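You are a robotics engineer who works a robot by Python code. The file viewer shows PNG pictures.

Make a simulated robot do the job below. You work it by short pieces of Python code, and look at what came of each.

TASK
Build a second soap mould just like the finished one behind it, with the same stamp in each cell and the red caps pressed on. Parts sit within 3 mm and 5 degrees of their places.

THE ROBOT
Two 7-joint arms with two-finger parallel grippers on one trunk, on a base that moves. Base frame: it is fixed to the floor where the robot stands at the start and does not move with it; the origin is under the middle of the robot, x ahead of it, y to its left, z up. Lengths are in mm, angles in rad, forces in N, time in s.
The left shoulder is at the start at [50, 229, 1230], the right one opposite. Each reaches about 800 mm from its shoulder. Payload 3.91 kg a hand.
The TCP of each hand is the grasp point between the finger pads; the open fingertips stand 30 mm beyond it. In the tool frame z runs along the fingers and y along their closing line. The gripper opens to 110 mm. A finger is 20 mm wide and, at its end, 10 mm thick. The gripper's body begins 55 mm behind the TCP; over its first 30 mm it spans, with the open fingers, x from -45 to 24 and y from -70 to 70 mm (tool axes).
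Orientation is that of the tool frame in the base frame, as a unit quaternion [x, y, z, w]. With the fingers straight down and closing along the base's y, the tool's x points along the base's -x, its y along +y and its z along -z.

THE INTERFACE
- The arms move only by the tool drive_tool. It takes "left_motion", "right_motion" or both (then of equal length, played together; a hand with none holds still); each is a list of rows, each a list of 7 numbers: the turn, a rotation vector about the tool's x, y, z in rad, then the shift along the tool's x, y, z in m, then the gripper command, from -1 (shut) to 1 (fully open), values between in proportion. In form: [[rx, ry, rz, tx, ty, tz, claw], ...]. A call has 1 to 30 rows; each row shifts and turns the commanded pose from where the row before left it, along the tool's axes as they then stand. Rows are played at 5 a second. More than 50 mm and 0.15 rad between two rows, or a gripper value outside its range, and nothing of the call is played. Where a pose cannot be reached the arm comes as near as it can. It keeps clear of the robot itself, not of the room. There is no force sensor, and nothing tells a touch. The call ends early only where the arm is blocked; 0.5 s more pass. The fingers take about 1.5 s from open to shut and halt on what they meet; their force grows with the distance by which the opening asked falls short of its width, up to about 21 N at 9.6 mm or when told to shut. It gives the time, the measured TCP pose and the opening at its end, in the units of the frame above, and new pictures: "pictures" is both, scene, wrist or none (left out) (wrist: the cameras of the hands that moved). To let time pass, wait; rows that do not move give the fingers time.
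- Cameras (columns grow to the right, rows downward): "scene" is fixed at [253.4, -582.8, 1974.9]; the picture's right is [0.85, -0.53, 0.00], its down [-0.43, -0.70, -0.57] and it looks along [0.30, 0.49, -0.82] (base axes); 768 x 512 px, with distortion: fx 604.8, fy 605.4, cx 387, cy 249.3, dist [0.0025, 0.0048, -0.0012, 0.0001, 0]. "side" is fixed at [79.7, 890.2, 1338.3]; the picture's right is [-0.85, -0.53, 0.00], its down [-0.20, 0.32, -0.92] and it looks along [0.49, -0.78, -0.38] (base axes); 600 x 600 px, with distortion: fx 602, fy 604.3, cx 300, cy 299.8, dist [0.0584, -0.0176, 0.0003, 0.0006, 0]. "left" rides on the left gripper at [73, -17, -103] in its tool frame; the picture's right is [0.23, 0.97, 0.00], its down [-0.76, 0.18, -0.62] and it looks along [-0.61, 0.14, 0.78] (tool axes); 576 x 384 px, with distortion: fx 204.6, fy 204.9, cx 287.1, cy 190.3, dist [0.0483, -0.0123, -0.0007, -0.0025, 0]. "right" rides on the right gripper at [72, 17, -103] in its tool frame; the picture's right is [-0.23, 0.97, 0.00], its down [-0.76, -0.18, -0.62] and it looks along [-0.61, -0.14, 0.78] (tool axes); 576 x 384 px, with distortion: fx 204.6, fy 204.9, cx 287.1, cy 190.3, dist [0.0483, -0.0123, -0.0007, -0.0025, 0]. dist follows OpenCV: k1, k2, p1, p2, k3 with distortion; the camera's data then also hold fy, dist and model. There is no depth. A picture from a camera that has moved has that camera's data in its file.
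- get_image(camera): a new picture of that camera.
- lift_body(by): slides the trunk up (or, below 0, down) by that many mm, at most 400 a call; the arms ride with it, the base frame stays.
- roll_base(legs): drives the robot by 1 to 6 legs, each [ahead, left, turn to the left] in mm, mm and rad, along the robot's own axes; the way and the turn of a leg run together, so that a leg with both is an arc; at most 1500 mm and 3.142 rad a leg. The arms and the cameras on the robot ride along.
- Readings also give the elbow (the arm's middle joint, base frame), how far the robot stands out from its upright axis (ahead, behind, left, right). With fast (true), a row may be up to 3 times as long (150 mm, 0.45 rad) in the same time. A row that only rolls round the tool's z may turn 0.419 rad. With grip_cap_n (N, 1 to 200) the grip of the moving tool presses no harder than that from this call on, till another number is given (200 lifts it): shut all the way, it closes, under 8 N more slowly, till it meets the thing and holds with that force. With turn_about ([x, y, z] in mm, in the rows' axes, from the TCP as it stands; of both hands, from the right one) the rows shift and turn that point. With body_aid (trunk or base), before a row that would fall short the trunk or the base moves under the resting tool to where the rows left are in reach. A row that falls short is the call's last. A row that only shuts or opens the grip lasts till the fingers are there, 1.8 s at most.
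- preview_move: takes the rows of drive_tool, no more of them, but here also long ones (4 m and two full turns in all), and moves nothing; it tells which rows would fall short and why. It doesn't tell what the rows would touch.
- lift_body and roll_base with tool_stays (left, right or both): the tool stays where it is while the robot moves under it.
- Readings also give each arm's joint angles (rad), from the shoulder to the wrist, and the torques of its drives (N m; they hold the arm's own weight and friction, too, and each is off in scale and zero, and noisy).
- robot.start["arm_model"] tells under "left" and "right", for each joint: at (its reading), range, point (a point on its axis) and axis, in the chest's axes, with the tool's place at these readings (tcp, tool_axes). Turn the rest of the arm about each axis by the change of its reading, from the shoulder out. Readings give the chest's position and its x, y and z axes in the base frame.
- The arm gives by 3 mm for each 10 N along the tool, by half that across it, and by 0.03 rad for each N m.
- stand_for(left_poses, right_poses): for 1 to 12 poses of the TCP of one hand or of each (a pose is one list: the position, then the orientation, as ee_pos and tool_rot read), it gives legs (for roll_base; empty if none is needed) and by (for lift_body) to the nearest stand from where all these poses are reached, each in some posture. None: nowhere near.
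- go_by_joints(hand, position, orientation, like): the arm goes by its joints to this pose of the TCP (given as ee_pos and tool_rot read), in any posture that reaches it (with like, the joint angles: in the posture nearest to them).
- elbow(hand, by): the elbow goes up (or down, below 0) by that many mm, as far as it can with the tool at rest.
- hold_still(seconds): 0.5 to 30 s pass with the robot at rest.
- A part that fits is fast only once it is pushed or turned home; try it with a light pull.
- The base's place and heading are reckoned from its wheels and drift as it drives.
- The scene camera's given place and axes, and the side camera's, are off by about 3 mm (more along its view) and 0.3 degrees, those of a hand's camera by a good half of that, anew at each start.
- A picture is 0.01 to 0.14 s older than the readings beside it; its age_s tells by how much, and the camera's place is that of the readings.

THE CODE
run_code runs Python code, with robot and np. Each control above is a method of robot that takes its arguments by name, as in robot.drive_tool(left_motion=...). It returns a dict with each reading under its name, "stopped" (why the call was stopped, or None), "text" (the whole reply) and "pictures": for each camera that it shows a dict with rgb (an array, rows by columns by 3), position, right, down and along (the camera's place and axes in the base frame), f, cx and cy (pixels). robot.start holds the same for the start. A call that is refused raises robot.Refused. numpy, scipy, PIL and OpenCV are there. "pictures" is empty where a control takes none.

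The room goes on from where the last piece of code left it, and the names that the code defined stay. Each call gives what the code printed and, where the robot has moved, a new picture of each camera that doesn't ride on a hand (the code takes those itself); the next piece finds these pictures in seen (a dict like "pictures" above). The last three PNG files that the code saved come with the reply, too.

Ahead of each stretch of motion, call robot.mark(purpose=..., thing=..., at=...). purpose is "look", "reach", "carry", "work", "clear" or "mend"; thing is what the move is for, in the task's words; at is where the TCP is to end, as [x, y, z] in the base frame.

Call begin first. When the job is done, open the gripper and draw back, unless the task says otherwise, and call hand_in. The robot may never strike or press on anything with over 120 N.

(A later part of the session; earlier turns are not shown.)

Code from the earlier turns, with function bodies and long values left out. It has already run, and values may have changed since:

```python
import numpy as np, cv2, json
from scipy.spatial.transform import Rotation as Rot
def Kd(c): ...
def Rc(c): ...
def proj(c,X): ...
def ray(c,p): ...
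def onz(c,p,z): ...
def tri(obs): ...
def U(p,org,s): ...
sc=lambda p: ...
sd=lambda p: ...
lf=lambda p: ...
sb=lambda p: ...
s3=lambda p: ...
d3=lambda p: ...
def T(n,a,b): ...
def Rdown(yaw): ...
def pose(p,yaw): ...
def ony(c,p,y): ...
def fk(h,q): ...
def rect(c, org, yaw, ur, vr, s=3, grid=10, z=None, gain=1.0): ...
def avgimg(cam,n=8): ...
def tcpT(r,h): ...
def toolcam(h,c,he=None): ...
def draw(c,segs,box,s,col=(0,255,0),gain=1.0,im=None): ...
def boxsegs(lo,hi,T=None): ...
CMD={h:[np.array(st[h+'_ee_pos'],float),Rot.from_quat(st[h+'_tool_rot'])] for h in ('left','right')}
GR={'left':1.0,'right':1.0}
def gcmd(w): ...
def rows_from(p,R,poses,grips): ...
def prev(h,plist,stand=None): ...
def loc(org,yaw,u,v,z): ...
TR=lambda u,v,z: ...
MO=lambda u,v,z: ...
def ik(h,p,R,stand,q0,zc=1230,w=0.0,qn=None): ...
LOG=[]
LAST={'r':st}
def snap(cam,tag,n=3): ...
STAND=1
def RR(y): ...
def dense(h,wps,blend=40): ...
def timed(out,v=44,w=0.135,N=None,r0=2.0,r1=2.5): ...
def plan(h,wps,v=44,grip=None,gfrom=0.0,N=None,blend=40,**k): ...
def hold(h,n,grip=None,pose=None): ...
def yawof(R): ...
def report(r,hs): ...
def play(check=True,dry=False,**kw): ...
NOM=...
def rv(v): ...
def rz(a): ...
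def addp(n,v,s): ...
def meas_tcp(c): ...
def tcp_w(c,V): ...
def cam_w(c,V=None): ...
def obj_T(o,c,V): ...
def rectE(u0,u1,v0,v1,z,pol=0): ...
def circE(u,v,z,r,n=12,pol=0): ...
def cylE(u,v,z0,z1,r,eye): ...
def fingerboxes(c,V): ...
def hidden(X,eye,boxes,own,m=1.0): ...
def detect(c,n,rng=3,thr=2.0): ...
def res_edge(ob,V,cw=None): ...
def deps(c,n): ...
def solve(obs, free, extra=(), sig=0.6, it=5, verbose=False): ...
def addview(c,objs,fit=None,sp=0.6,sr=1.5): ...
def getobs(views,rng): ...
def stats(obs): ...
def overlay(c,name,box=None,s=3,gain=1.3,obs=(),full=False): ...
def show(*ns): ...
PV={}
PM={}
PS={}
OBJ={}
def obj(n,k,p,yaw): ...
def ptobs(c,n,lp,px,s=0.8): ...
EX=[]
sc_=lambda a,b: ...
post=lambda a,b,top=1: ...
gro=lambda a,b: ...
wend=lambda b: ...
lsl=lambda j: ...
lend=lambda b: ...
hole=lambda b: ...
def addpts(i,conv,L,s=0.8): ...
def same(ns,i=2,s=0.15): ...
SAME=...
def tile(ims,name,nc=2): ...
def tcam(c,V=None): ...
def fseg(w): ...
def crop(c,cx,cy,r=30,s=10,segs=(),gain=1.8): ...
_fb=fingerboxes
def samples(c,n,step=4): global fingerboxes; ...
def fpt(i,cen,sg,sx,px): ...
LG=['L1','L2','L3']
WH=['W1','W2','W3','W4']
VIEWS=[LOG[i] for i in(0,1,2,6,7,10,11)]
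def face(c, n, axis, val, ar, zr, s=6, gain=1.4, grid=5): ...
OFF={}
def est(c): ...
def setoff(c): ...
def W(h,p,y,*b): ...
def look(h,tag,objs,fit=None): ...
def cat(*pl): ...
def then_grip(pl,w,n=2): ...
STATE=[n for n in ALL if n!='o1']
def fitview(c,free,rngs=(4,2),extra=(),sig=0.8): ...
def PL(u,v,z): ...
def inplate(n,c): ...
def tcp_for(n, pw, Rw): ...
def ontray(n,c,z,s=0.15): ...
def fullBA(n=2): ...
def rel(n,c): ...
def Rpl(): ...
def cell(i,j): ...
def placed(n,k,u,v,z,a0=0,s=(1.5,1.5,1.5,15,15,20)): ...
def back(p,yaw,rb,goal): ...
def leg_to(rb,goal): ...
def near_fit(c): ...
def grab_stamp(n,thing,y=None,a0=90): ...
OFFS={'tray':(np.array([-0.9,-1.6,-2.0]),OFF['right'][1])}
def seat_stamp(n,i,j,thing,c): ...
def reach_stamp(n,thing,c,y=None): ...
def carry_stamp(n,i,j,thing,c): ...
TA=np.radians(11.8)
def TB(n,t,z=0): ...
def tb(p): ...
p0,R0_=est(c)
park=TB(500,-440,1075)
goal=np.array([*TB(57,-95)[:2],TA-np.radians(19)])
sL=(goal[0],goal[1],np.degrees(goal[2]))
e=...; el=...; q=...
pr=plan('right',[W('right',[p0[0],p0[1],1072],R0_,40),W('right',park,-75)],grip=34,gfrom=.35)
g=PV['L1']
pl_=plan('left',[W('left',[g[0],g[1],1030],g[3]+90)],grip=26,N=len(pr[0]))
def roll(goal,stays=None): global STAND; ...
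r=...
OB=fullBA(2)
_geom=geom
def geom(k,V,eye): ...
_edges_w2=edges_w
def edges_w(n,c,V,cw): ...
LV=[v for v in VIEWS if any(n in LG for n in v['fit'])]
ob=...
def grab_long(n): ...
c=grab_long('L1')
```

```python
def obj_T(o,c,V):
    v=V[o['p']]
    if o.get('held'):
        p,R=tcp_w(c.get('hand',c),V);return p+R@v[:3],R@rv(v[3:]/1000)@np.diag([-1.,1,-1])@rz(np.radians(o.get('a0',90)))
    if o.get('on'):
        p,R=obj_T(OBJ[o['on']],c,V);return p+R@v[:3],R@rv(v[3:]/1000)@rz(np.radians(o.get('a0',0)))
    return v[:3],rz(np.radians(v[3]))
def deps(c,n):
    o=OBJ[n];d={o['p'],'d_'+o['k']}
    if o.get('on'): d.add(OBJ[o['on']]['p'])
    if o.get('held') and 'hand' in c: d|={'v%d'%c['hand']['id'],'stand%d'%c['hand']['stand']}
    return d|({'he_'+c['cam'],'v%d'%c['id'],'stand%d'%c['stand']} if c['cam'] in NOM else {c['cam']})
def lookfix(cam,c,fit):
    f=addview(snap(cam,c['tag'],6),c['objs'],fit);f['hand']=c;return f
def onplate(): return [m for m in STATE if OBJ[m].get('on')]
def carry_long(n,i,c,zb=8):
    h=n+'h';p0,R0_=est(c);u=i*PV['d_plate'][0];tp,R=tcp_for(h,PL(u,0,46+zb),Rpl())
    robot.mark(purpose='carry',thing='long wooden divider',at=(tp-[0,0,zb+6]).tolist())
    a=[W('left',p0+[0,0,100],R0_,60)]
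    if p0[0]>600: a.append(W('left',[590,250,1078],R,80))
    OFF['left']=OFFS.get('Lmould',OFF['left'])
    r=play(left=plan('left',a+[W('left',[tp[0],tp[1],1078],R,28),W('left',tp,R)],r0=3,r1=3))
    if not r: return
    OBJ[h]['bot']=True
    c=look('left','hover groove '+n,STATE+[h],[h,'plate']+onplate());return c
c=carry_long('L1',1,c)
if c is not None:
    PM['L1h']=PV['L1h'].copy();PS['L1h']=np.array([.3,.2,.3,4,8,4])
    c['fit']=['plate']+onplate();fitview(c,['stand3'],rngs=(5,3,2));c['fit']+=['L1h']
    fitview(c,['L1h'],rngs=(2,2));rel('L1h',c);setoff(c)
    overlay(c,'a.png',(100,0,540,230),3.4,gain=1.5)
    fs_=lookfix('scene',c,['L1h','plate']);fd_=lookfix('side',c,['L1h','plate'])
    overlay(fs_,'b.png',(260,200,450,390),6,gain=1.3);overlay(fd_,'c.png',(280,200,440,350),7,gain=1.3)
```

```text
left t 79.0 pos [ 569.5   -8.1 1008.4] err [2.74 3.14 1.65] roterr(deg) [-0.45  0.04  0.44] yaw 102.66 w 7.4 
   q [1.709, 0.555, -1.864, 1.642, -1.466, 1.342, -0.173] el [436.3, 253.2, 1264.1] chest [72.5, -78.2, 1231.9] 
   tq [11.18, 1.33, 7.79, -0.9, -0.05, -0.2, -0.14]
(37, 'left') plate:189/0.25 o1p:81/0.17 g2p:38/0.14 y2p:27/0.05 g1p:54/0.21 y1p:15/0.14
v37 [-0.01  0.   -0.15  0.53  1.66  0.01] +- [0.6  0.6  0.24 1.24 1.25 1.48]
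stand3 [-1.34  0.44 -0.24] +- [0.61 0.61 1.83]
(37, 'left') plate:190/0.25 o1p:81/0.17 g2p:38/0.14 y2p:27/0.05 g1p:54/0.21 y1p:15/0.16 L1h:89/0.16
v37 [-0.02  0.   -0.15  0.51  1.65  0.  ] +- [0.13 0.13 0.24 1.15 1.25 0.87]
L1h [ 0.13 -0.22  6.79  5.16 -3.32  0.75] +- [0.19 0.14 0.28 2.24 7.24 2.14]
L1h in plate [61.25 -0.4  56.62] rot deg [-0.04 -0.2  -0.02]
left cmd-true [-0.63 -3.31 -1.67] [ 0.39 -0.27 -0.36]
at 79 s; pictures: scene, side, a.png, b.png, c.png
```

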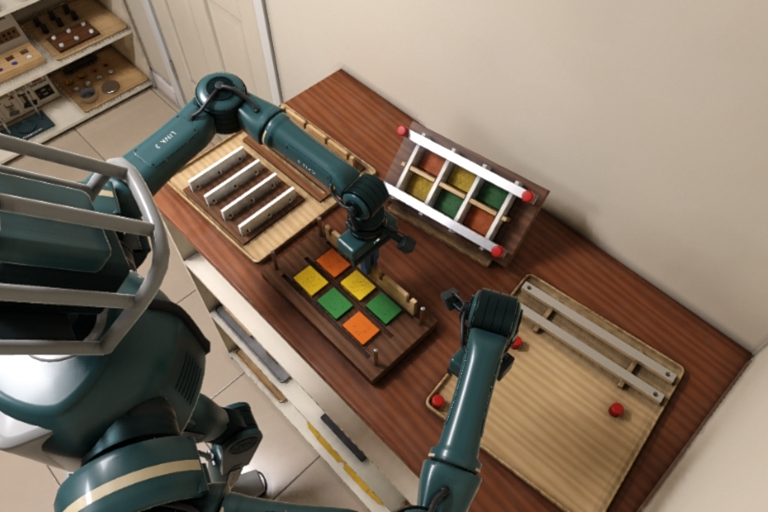

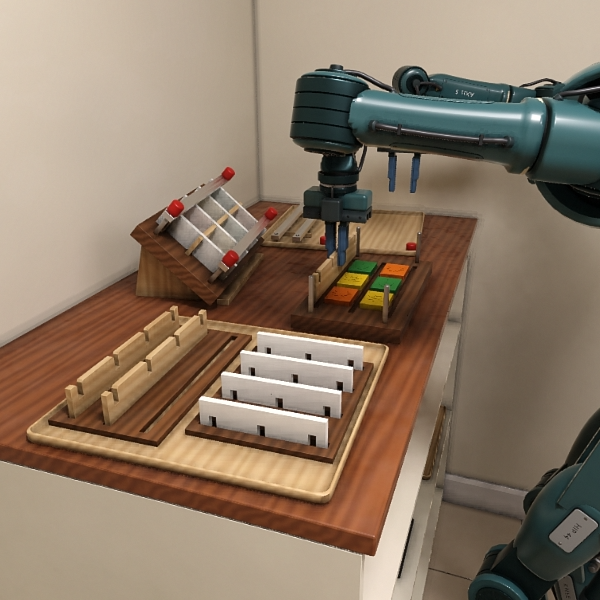

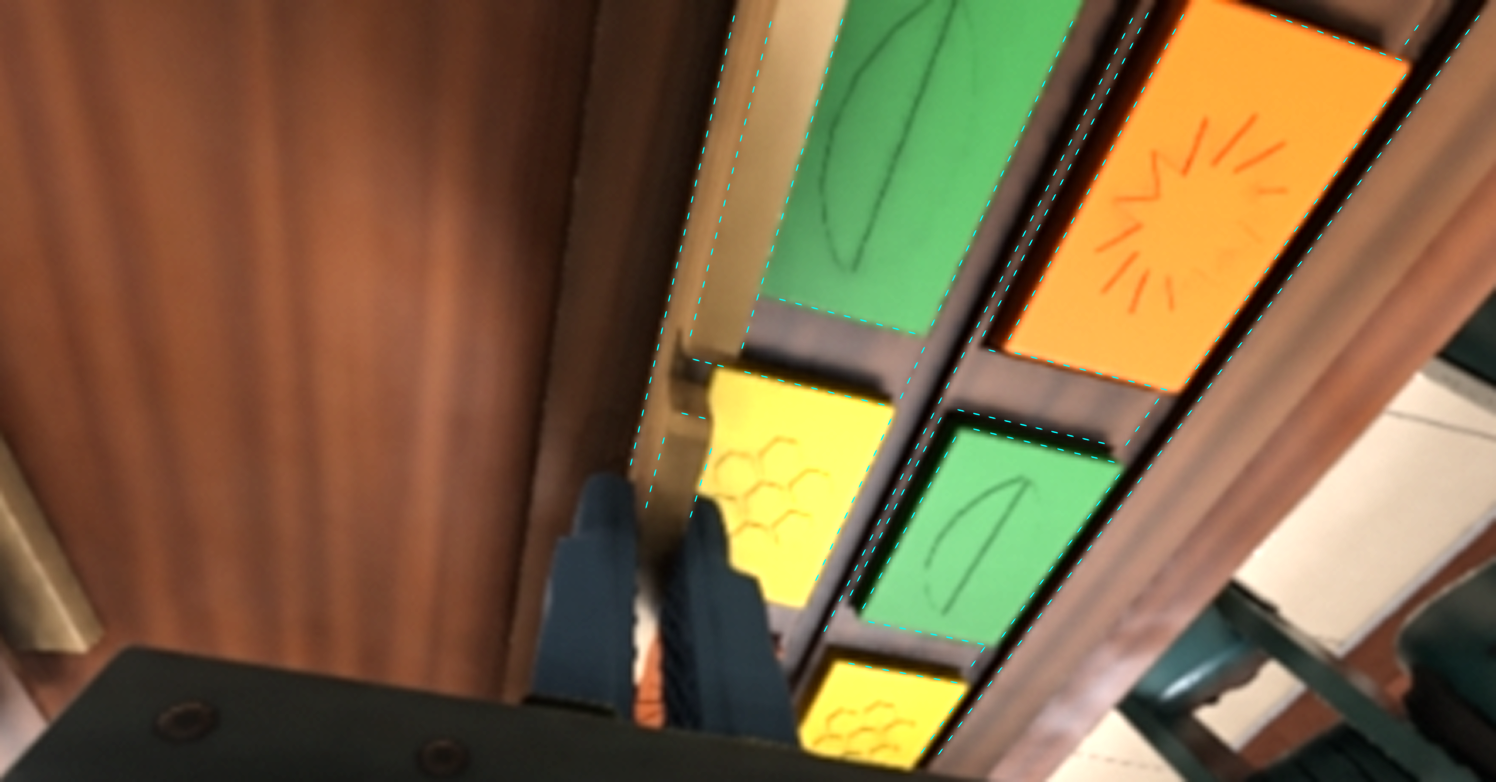

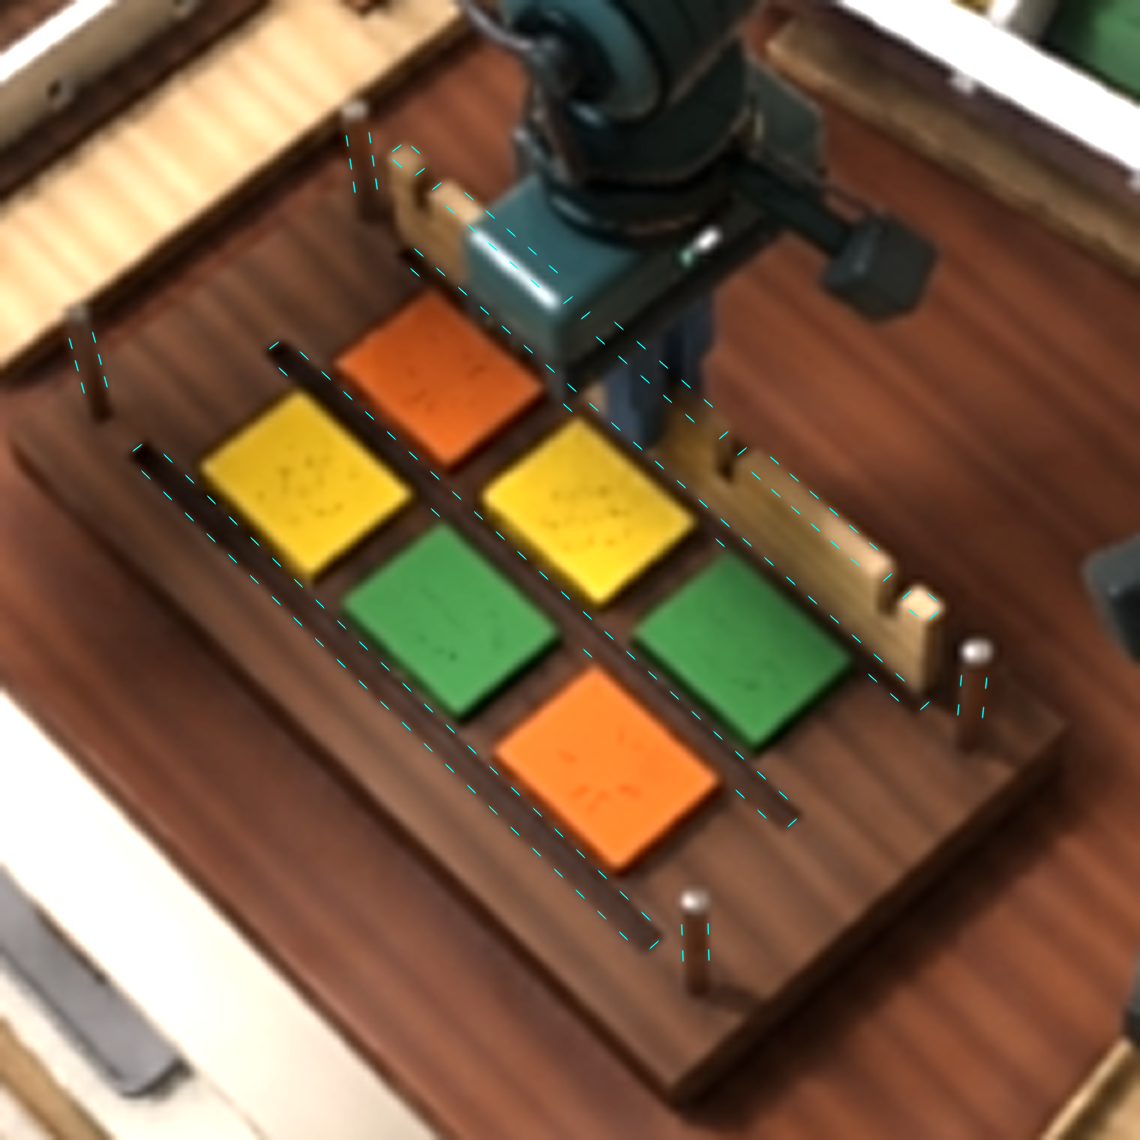

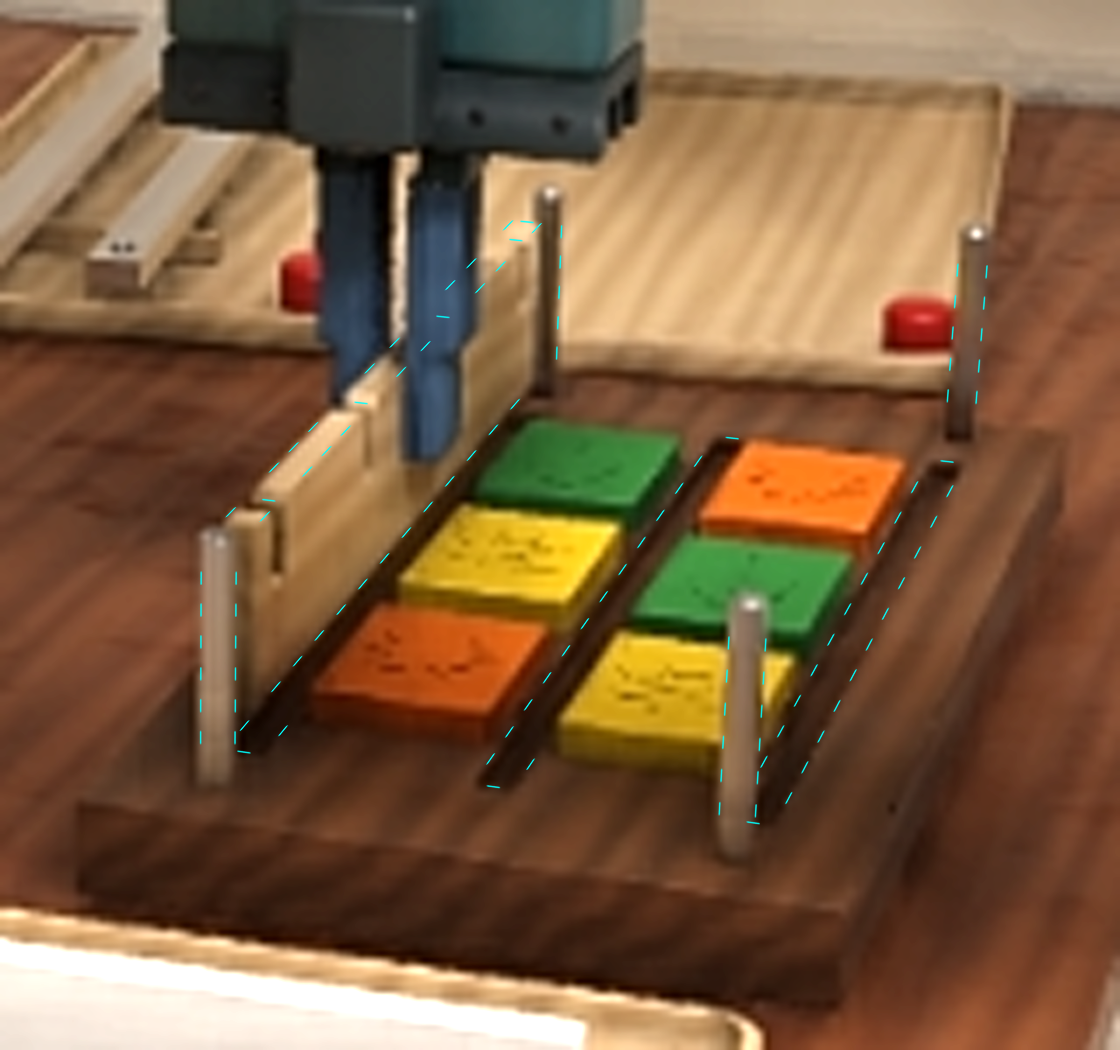

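```python
def handboxes(hc,V):
    p,R=tcp_w(hc,V);out=_fb(hc,V)
    s=-1 if hc['cam']=='left' else 1
    for lo,hi in(((-47,-72,-125),(27,72,-52)),((-60,-60,-260),(60,60,-120)),((20,s*17-28,-160),(105,s*17+28,-85))): out.append((p,R,np.array(lo,float),np.array(hi,float),'f','f'))
    w=p-190*R[:,2];e=np.array(hc['read'][hc['cam']+'_elbow']);ch=np.array(hc['read']['chest position']);ax=np.array(hc['read']['chest axes']);sh=ch+ax[0]*50-s*229*ax[1]
    for a,b,rr in((w,e,55),(e,sh,68)):
        d=b-a;L=np.linalg.norm(d);x=d/L;y=np.cross([0,0,1],x);y/=np.linalg.norm(y);out.append((a,np.array([x,y,np.cross(x,y)]).T,np.array([-rr,-rr,-rr],float),np.array([L+rr,rr,rr]),'f','f'))
    return out
_hidden=hidden;CUR={}
def hidden(X,eye,boxes,own,m=1.0):
    c=CUR.get('c')
    if c is not None and 'hand' in c: boxes=boxes+handboxes(c['hand'],PV)
    return _hidden(X,eye,boxes,own,m)
_samples2=samples
def samples(c,n,step=4):
    CUR['c']=c
    return _samples2(c,n,2.5 if 'hand' in c else step)
def joint(c,fx,h,rngs=(2,1.5),extra=()):
    for rg in rngs:
        ob=getobs([c]+fx,rg);solve(ob,['v%d'%c['id'],h],extra,it=2,sig=.8)
    stats(ob);show('v%d'%c['id'],h);p,R=rel(h,c);setoff(c);return p,R
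def ends(h,c,L,zb):
    p,R=inplate(h,c);E=[p+R@np.array([0,s*L/2,zb]) for s in(1,-1)];print('   bottom ends',E[0],E[1]);return E
for f in(fs_,fd_): f['fit']=['L1h']
joint(c,[fs_,fd_],'L1h');ends('L1h',c,253.5,-46);OFFS['Lmould']=OFF['left'];VIEWS.append(c)
def lower(h,hand,u,v,zs,R=None,grip=None):
    ps=[W(hand,*tcp_for(h,PL(u,v,z),Rpl() if R is None else R)) for z in zs];pl=(ps,[GR[hand]]*len(ps))
    return play(**{hand:then_grip(pl,grip,1) if grip else pl})
r=lower('L1h','left',PV['d_plate'][0],0,[52,48.2])
def relook(hand,h,tag,fix=True):
    c=look(hand,tag,STATE+[h],[h,'plate']+onplate());fitview(c,[],rngs=(3,))
    fx=[lookfix(k,c,[h]) for k in('scene','side')] if fix else []
    joint(c,fx,h);return c,fx
c,fx=relook('left','L1h','low L1');ends('L1h',c,253.5,-46)
overlay(c,'a.png',(100,0,540,230),3.4,gain=1.5);overlay(fx[0],'b.png',(300,210,440,340),8,gain=1.5)
```

```text
(37, 'left') plate:189/0.26 o1p:81/0.14 g2p:38/0.15 y2p:27/0.05 g1p:54/0.21 y1p:15/0.17 L1h:81/0.17
(38, 'scene') L1h:56/0.20
(39, 'side') L1h:44/0.19
v37 [-0.06  0.01 -0.24  0.46  1.8   0.11] +- [0.12 0.12 0.19 1.11 1.19 0.84]
L1h [ 0.11 -0.16  6.89  5.73 -4.02  0.52] +- [0.18 0.13 0.23 2.13 3.53 1.7 ]
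L1h in plate [61.14 -0.36 56.42] rot deg [ 0.   -0.23 -0.  ]
left cmd-true [-0.58 -3.32 -1.58] [ 0.39 -0.28 -0.37]
   bottom ends [ 61.32 126.39  10.43] [  61.32 -127.11   10.42]
left t 79.8 pos [566.3  -7.9 999.4] err [0.76 3.24 0.87] roterr(deg) [-0.33 -0.1   0.44] yaw 102.66 w 7.4 
   q [1.693, 0.555, -1.871, 1.644, -1.48, 1.326, -0.168] el [436.3, 253.6, 1258.1] chest [72.5, -78.3, 1231.9] 
   tq [11.54, 1.65, 7.93, -0.28, -0.06, -0.17, -0.18]
(40, 'left') L1h:99/0.35 plate:215/0.25 o1p:79/0.17 g2p:39/0.14 y2p:27/0.12 g1p:56/0.25 y1p:15/0.19
v40 [ 1.06 -0.7  -0.15 -0.26  1.74  0.5 ] +- [0.13 0.12 0.24 1.13 1.24 0.88]
(40, 'left') L1h:87/0.18 plate:209/0.25 o1p:82/0.17 g2p:40/0.14 y2p:29/0.13 g1p:56/0.20 y1p:14/0.12
(41, 'scene') L1h:38/0.13
(42, 'side') L1h:21/0.07
v40 [ 1.11 -0.73 -0.07 -0.21  1.63  0.47] +- [0.11 0.11 0.2  1.09 1.19 0.83]
L1h [ 0.18 -0.14  6.8   1.11 -3.17 -0.25] +- [0.18 0.12 0.24 2.13 3.91 1.73]
L1h in plate [59.54 -0.22 47.12] rot deg [0.02 0.09 0.03]
left cmd-true [-0.22 -3.07 -0.4 ] [ 0.29 -0.12 -0.36]
   bottom ends [ 59.39 126.55   1.16] [  59.54 -126.95    1.08]
at 80 s; pictures: scene, side, a.png, b.png
```

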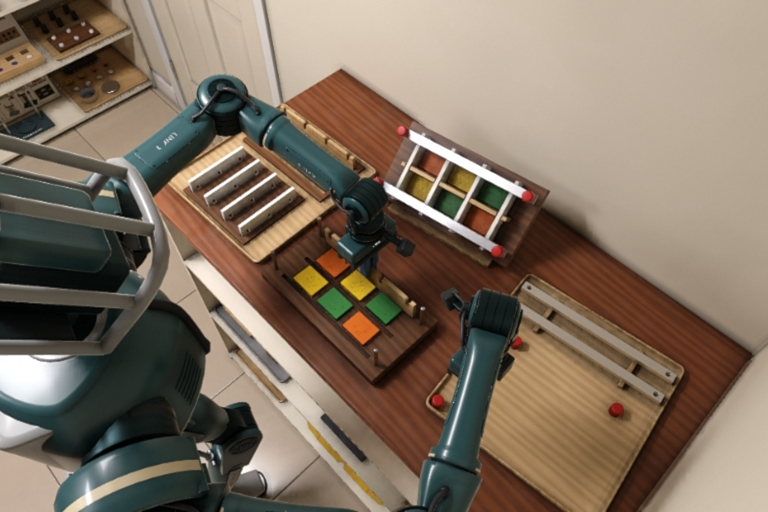

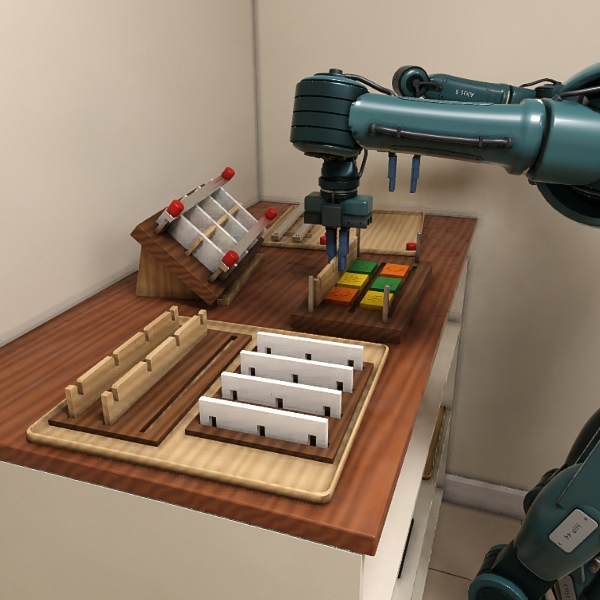

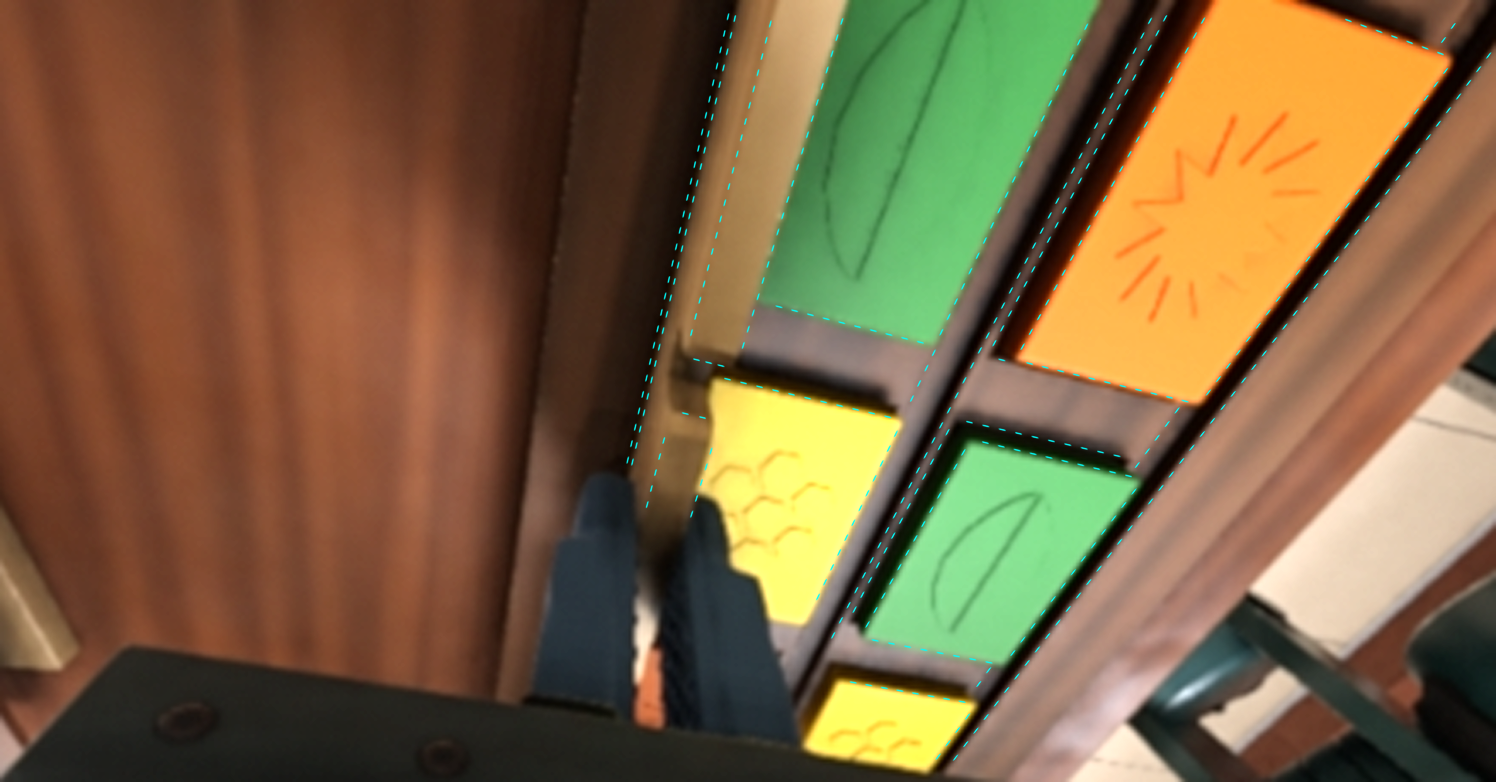

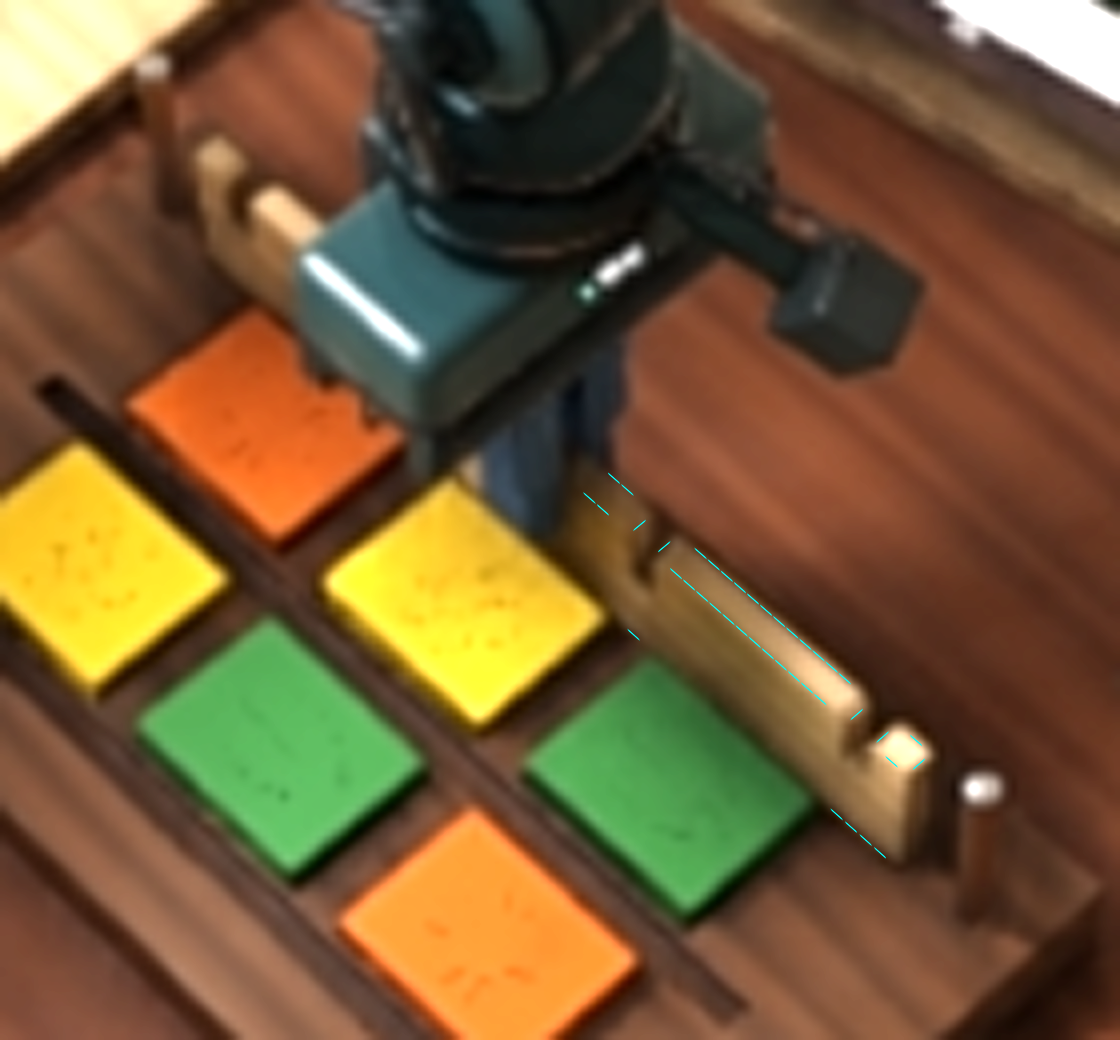

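```python
def nudge(hand,ds,grip=None):
    # ds: offsets in the plate frame from the present commanded pose, orientation kept
    p,R=CMD[hand];ps=[(p+Rpl()@np.array(d,float),R) for d in ds];pl=(ps,[GR[hand]]*len(ps))
    return play(**{hand:then_grip(pl,grip,1) if grip else pl})
r=nudge('left',[(.35,.2,-1),(.35,.2,-4),(.35,.2,-7)])
OBJ['L1h']['bot']=False
c,fx=relook('left','L1h','in L1');ends('L1h',c,253.5,-46)
overlay(c,'a.png',(100,0,540,230),3.4,gain=1.5);overlay(fx[1],'b.png',(280,200,440,350),7,gain=1.5)
```

```text
left t 80.8 pos [566.3  -6.2 992.3] err [0.46 4.66 0.77] roterr(deg) [-0.4  -0.19  0.44] yaw 102.66 w 7.4 
   q [1.681, 0.553, -1.876, 1.641, -1.491, 1.316, -0.168] el [440.4, 257.3, 1255.6] chest [72.5, -78.2, 1231.9] 
   tq [11.25, 0.94, 7.42, -0.9, -0.04, -0.2, -0.1]
(43, 'left') L1h:63/0.38 plate:226/0.30 o1p:80/0.15 g2p:41/0.19 y2p:30/0.16 g1p:58/0.18 y1p:10/0.28
v43 [ 0.81 -0.72  0.58  0.02  3.46  0.4 ] +- [0.14 0.11 0.26 1.12 1.28 0.89]
(43, 'left') L1h:54/0.30 plate:199/0.23 o1p:85/0.18 g2p:41/0.18 y2p:30/0.14 g1p:58/0.18 y1p:9/0.20
(44, 'scene') L1h:30/0.16
(45, 'side') L1h:19/0.11
v43 [ 0.97 -0.75  0.88 -0.09  2.9   0.54] +- [0.11 0.1  0.2  1.07 1.17 0.83]
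L1h [ 0.18 -0.13  6.81  0.89 -3.92 -0.07] +- [0.17 0.14 0.24 3.99 4.11 1.94]
L1h in plate [60.13  0.43 40.76] rot deg [-0.04  0.05  0.05]
left cmd-true [-0.35 -3.58 -1.06] [ 0.37 -0.05 -0.39]
   bottom ends [ 59.98 127.15  -5.32] [  60.2  -126.35   -5.15]
at 81 s; pictures: scene, side, a.png, b.png
```

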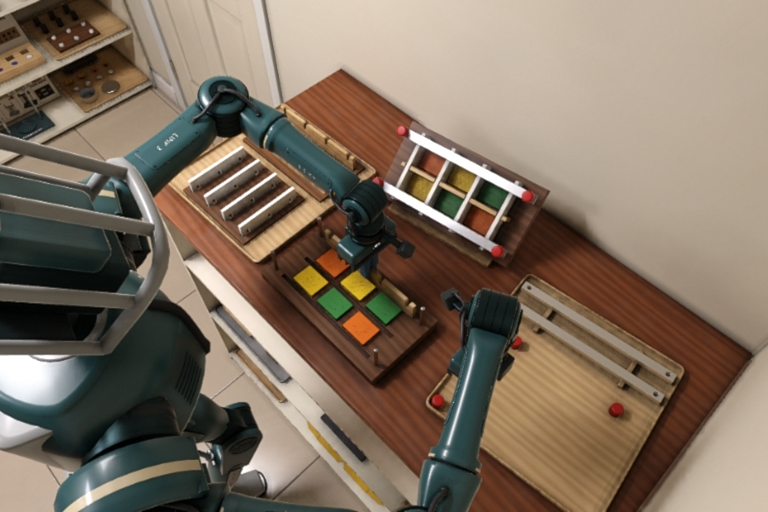

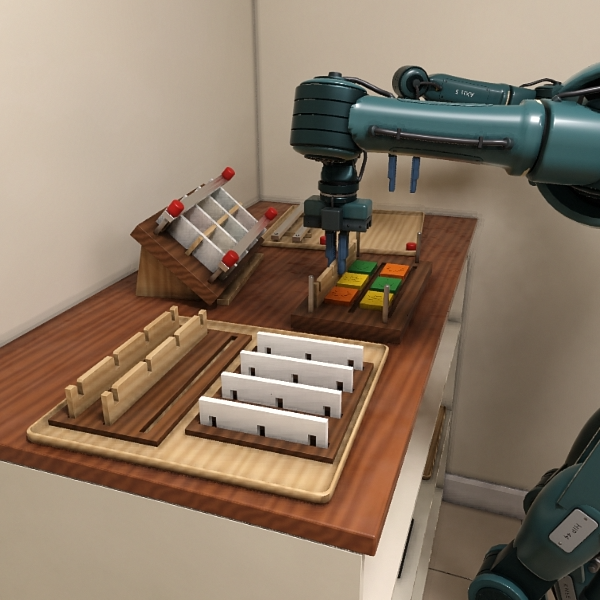

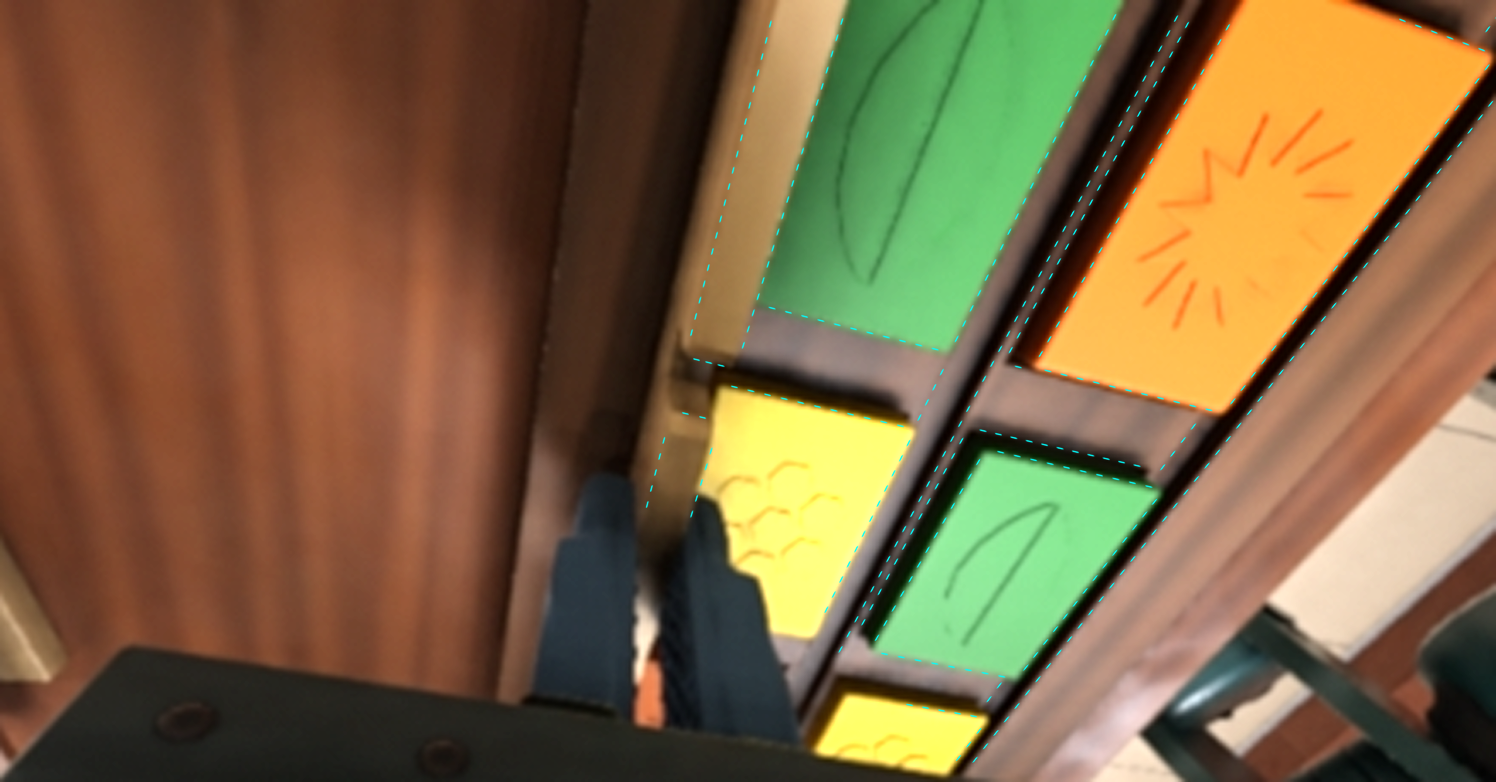

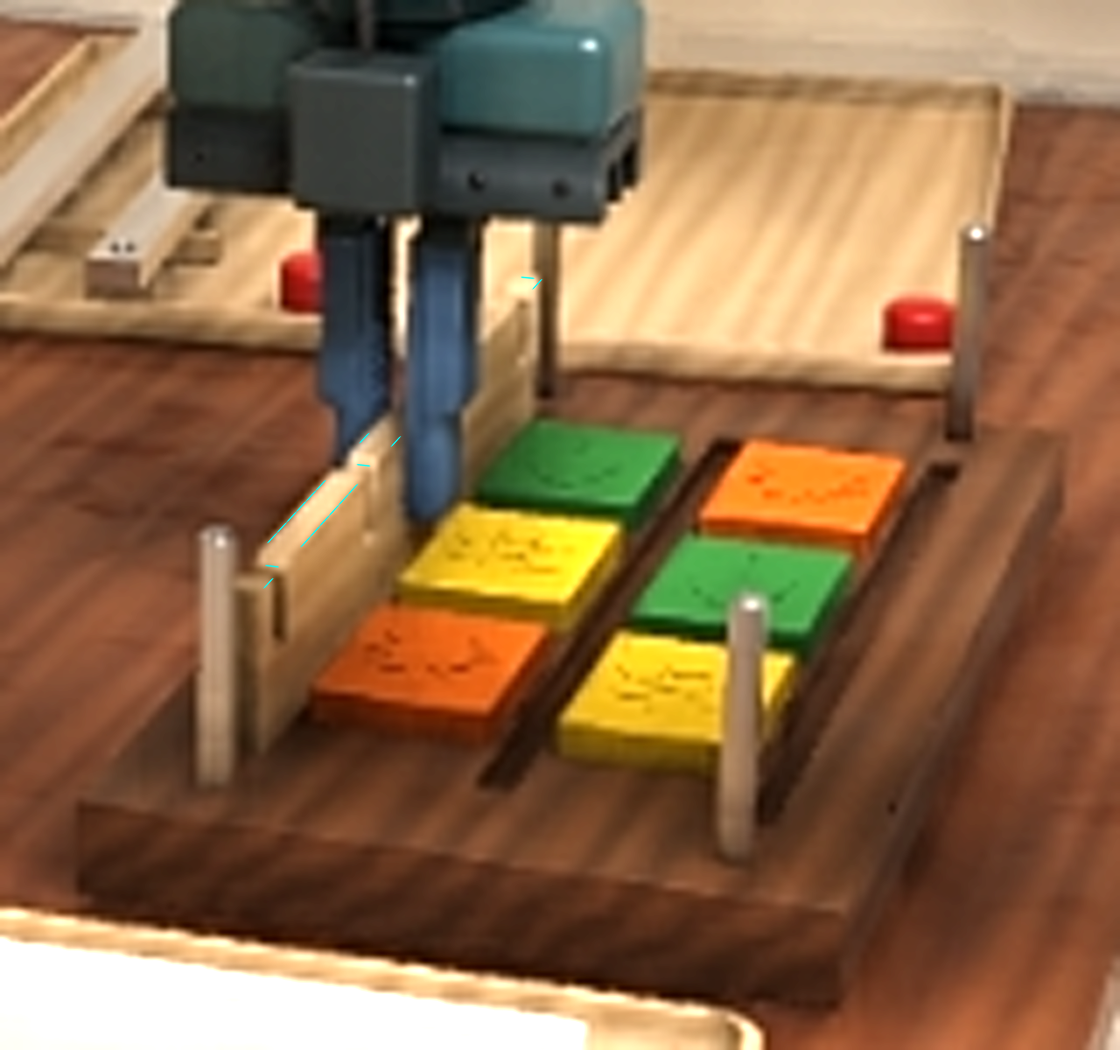

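```python
def release_div(n,k,u,v,z,thing,dz=-.7,a0=0,w=24,ds=None):
    robot.mark(purpose='carry',thing=thing,at=CMD['left'][0].tolist())
    r=nudge('left',ds or [(0,0,dz)],grip=w)
    placed(n+'p',k,u,v,z,a0=a0,s=(1.5,1.5,2,15,15,10))
    c=look('left','released '+n,STATE,['plate']+onplate());c['fit'].remove(n+'p');fitview(c,[],rngs=(3,));c['fit'].append(n+'p')
    fx=[lookfix(q,c,[n+'p']) for q in('scene','side')]
    for rg in(2,1.5):
        ob=getobs([c]+fx,rg);solve(ob,['v%d'%c['id'],n+'p'],it=2,sig=.8)
    stats(ob);show(n+'p');setoff(c);VIEWS.append(c);return c,fx
def reach_div(n,c,thing,hp,y,w=24,zt=1062):
    p0,R0_=est(c);a=W('left',[p0[0],p0[1],zt],R0_,35);OFF['left']=OFFS['Lrack']
    d=hp-p0;d[2]=0;k=hp-d/np.linalg.norm(d)*25;k[2]=zt
    robot.mark(purpose='reach',thing=thing,at=(hp-[0,0,45]).tolist())
    via=[W('left',[590,250,zt],y,80)] if hp[0]>600 else []
    r=play(left=plan('left',[a]+via+[W('left',k,y,50),W('left',hp,y)],grip=w,gfrom=.3))
    if not r: return
    c=look('left','hover '+n,STATE,[m for m in LG+WH if m in STATE]+['fing']);fitview(c,[n],rngs=(4,2),extra=[keepz(n)]);VIEWS.append(c);setoff(c);OFFS['Lrack']=OFF['left']
    overlay(c,'a.png',(60,0,576,260),2.5,gain=1.2);return c
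def keepz(n):
    v=PV[n].copy();return (lambda V:(V[n]-v)/np.array([.4,.4,.1,.12])),[n]
OFFS['Lrack']=(np.array([0,-3.3,.8]),OFF['left'][1]);OFFS['Lmould']=OFF['left']
c,fx=release_div('L1','long',PV['d_plate'][0],0,40,'long wooden divider')
if abs(PV['L1p'][2]-40)<1.3:
    g=PV['L2'];c=reach_div('L2',c,'long wooden divider',np.array([g[0],g[1],1022]),g[3]+90)
```

```text
left t 81.4 pos [568.5  -8.3 991.2] err [2.66 2.56 0.37] roterr(deg) [-0.33 -0.1   0.44] yaw 102.66 w 23.7 
   q [1.677, 0.55, -1.876, 1.635, -1.491, 1.314, -0.171] el [438.8, 255.6, 1252.8] chest [72.5, -78.3, 1231.9] 
   tq [10.78, 1.4, 7.61, -0.47, -0.04, -0.21, -0.14]
(46, 'left') plate:195/0.22 o1p:85/0.18 g2p:42/0.13 y2p:27/0.13 g1p:58/0.19 y1p:3/0.14
v46 [ 0.96 -0.61  0.34 -0.27  2.27  0.22] +- [0.13 0.11 0.23 1.12 1.2  0.87]
(46, 'left') plate:197/0.23 o1p:87/0.17 g2p:42/0.14 y2p:26/0.12 g1p:58/0.21 y1p:3/0.14 L1p:82/0.25
(47, 'scene') L1p:37/0.15
(48, 'side') L1p:23/0.06
L1p [60.17 -0.19 39.68  2.02 -7.3  -0.03] +- [ 0.13  0.24  0.32  4.45 14.57  1.77]
left cmd-true [-1.46 -2.88 -0.58] [ 0.31 -0.11 -0.38]
left t 84.5 pos [ 617.9  385.9 1022.9] err [1.78 4.81 0.1 ] roterr(deg) [-0.47  0.11  0.07] yaw 104.06 w 23.7 
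   q [1.778, 1.166, -1.943, 1.189, -1.426, 1.435, -1.208] el [317.2, 403.1, 1250.9] chest [73.3, -78.7, 1228.2] 
   tq [9.26, -0.28, 7.31, -0.81, -0.06, -0.21, -0.17]
(49, 'left') L2:83/0.11 L3:77/0.17 W1:50/0.22 W2:79/0.23 W3:68/0.12 W4:9/0.03 fing:22/0.20
v49 [ 0.86 -0.44 -0.62  0.26 -0.72  0.68] +- [0.11 0.13 0.2  1.31 1.1  0.66]
L2 [615.95 384.34 969.78  14.34] +- [0.14 0.23 0.1  0.08]
left cmd-true [-1.02 -4.31  1.18] [ 0.42 -0.08 -0.08]
at 84 s; pictures: scene, side, a.png
```

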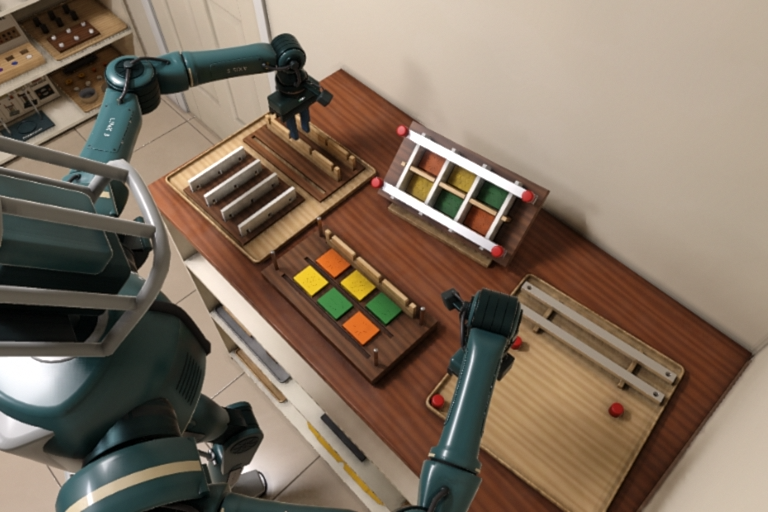

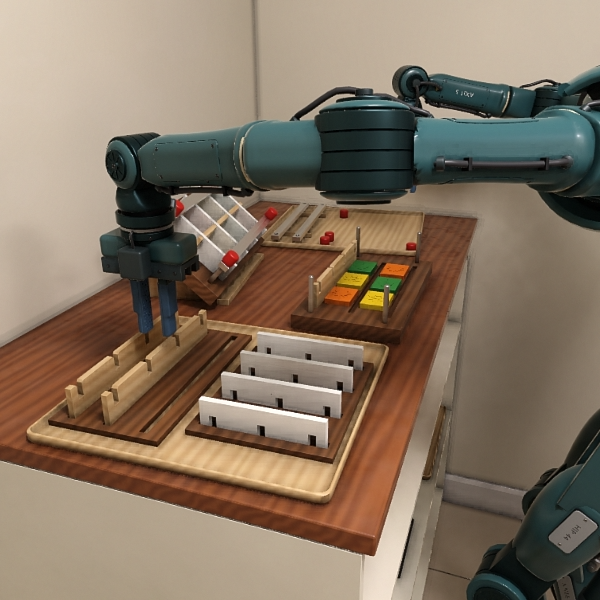

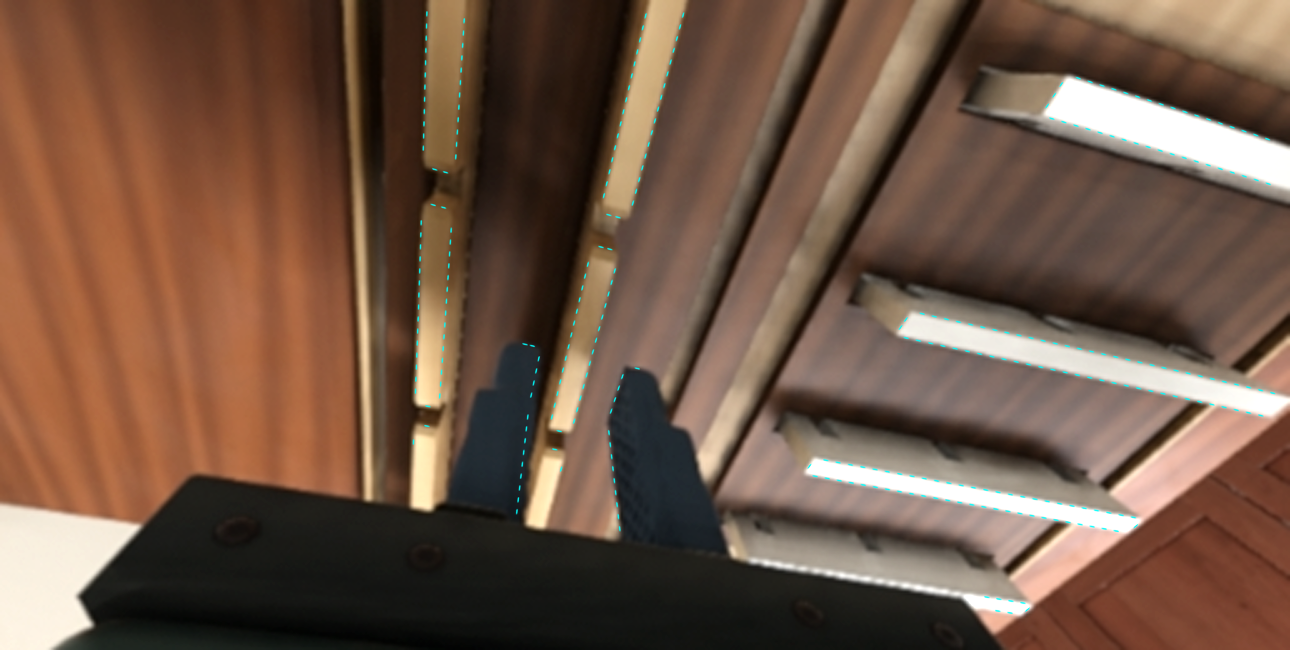

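```python
PS['L1h']=np.array([3,.3,2,6,20,10.]);OB=fullBA(1);show('he_left','stand3','L2','L3','L1p','d_long');setoff(c);OFFS['Lrack']=OFF['left']
setoff(LOG[46]);OFFS['Lmould']=OFF['left'];setoff(c)
def hover_fit(c,h,L,zb,ps=(.3,.2,.3,4,8,4)):
    PM[h]=PV[h].copy();PS[h]=np.array(ps,float)
    c['fit']=['plate']+onplate();fitview(c,[],rngs=(5,3,2));c['fit']+=[h]
    fx=[lookfix(k,c,[h]) for k in('scene','side')];joint(c,fx,h);ends(h,c,L,zb);OFFS['Lmould']=OFF['left'];VIEWS.append(c)
    overlay(c,'a.png',(60,0,540,230),3,gain=1.5);overlay(fx[1],'b.png',(280,200,440,350),6,gain=1.4);return fx
c=grab_long('L2')
if c is not None and 6.5<c['w']<9:
    c=carry_long('L2',0,c,zb=7)
    if c is not None: fx=hover_fit(c,'L2h',253.5,-46)
```

```text
BA s 8.848170280456543
he_left [-1.   -1.88 -2.96  2.02  0.12 -3.5 ] +- [0.23 0.19 0.44 1.27 1.15 0.92]
stand3 [-0.48  0.09 -0.18] +- [0.46 0.44 1.09]
L2 [616.08 384.53 969.87  14.31] +- [0.43 0.42 0.57 0.09]
L3 [662.5  396.37 969.79  14.33] +- [0.47 0.45 0.58 0.09]
L1p [60.14  0.17 39.14  4.26 -1.32 -0.91] +- [ 0.31  0.49  1.39 13.66 14.9   3.34]
d_long [  8.1  253.91  46.    73.86   8.68   2.03] +- [0.05 0.74 1.   0.09 0.14 0.27]
left cmd-true [-1.13 -4.39  1.28] [ 0.42 -0.11 -0.06]
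left cmd-true [-1.64 -2.91 -0.75] [ 0.31 -0.05 -0.36]
left cmd-true [-1.13 -4.39  1.28] [ 0.42 -0.11 -0.06]
left t 86.7 pos [617.2 382.2 978.1] err [ 2.25  2.06 -0.04] roterr(deg) [-0.51  0.17  0.29] yaw 104.54 w 7.3 
   q [1.679, 1.155, -1.951, 1.185, -1.421, 1.33, -1.192] el [323.5, 397.1, 1234.7] chest [73.4, -78.7, 1228.2] 
   tq [8.92, 0.78, 7.1, -1.17, 0.01, -0.16, -0.2]
(50, 'left') L2h:68/0.11 L3:91/0.15 W1:21/0.28 W2:65/0.30 W3:78/0.08 W4:7/0.22
v50 [ 0.62  0.08 -0.64  0.24 -0.3  -0.06] +- [0.07 0.09 0.15 1.21 0.94 0.69]
L2h [-0.01 -0.16  7.16  1.1  -0.55  0.93] +- [0.24 0.15 0.21 2.8  3.14 2.46]
left cmd-true [-0.83 -2.29  1.13] [ 0.45 -0.17 -0.3 ]
left t 90.3 pos [ 506.9  -23.4 1005.3] err [0.86 0.53 1.09] roterr(deg) [-0.14  0.33  0.07] yaw 102.34 w 7.3 
   q [1.765, 0.564, -1.906, 1.866, -1.473, 1.306, 0.026] el [434.6, 258.7, 1272.8] chest [72.9, -77.6, 1226.3] 
   tq [10.32, 1.08, 7.55, -0.45, -0.03, -0.23, -0.14]
(51, 'left') plate:72/0.09 o1p:38/0.12 g2p:49/0.58 y2p:46/0.68 g1p:26/0.17 o2p:12/0.54 L1p:86/0.11
v51 [ 0.63  0.3  -0.26  0.86 -0.06 -0.72] +- [0.08 0.1  0.12 1.23 1.34 0.82]
(51, 'left') plate:69/0.08 o1p:38/0.13 g2p:49/0.57 y2p:46/0.65 g1p:27/0.18 o2p:12/0.54 L1p:86/0.11 L2h:72/0.17
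(52, 'scene') L2h:32/0.23
(53, 'side') L2h:23/0.23
v51 [ 0.65  0.31 -0.24  0.67  0.05 -0.72] +- [0.08 0.1  0.12 1.21 1.33 0.81]
L2h [-0.01 -0.34  6.94 -1.15  3.73  0.75] +- [0.19 0.12 0.24 2.32 4.35 1.75]
L2h in plate [-1.49 -1.36 52.85] rot deg [-0.04  0.37 -0.37]
left cmd-true [-0.35 -1.21 -0.38] [ 0.16 -0.33  0.01]
   bottom ends [ -0.97 125.36   6.75] [  -2.6  -128.14    6.96]
at 90 s; pictures: scene, side, a.png, b.png
```

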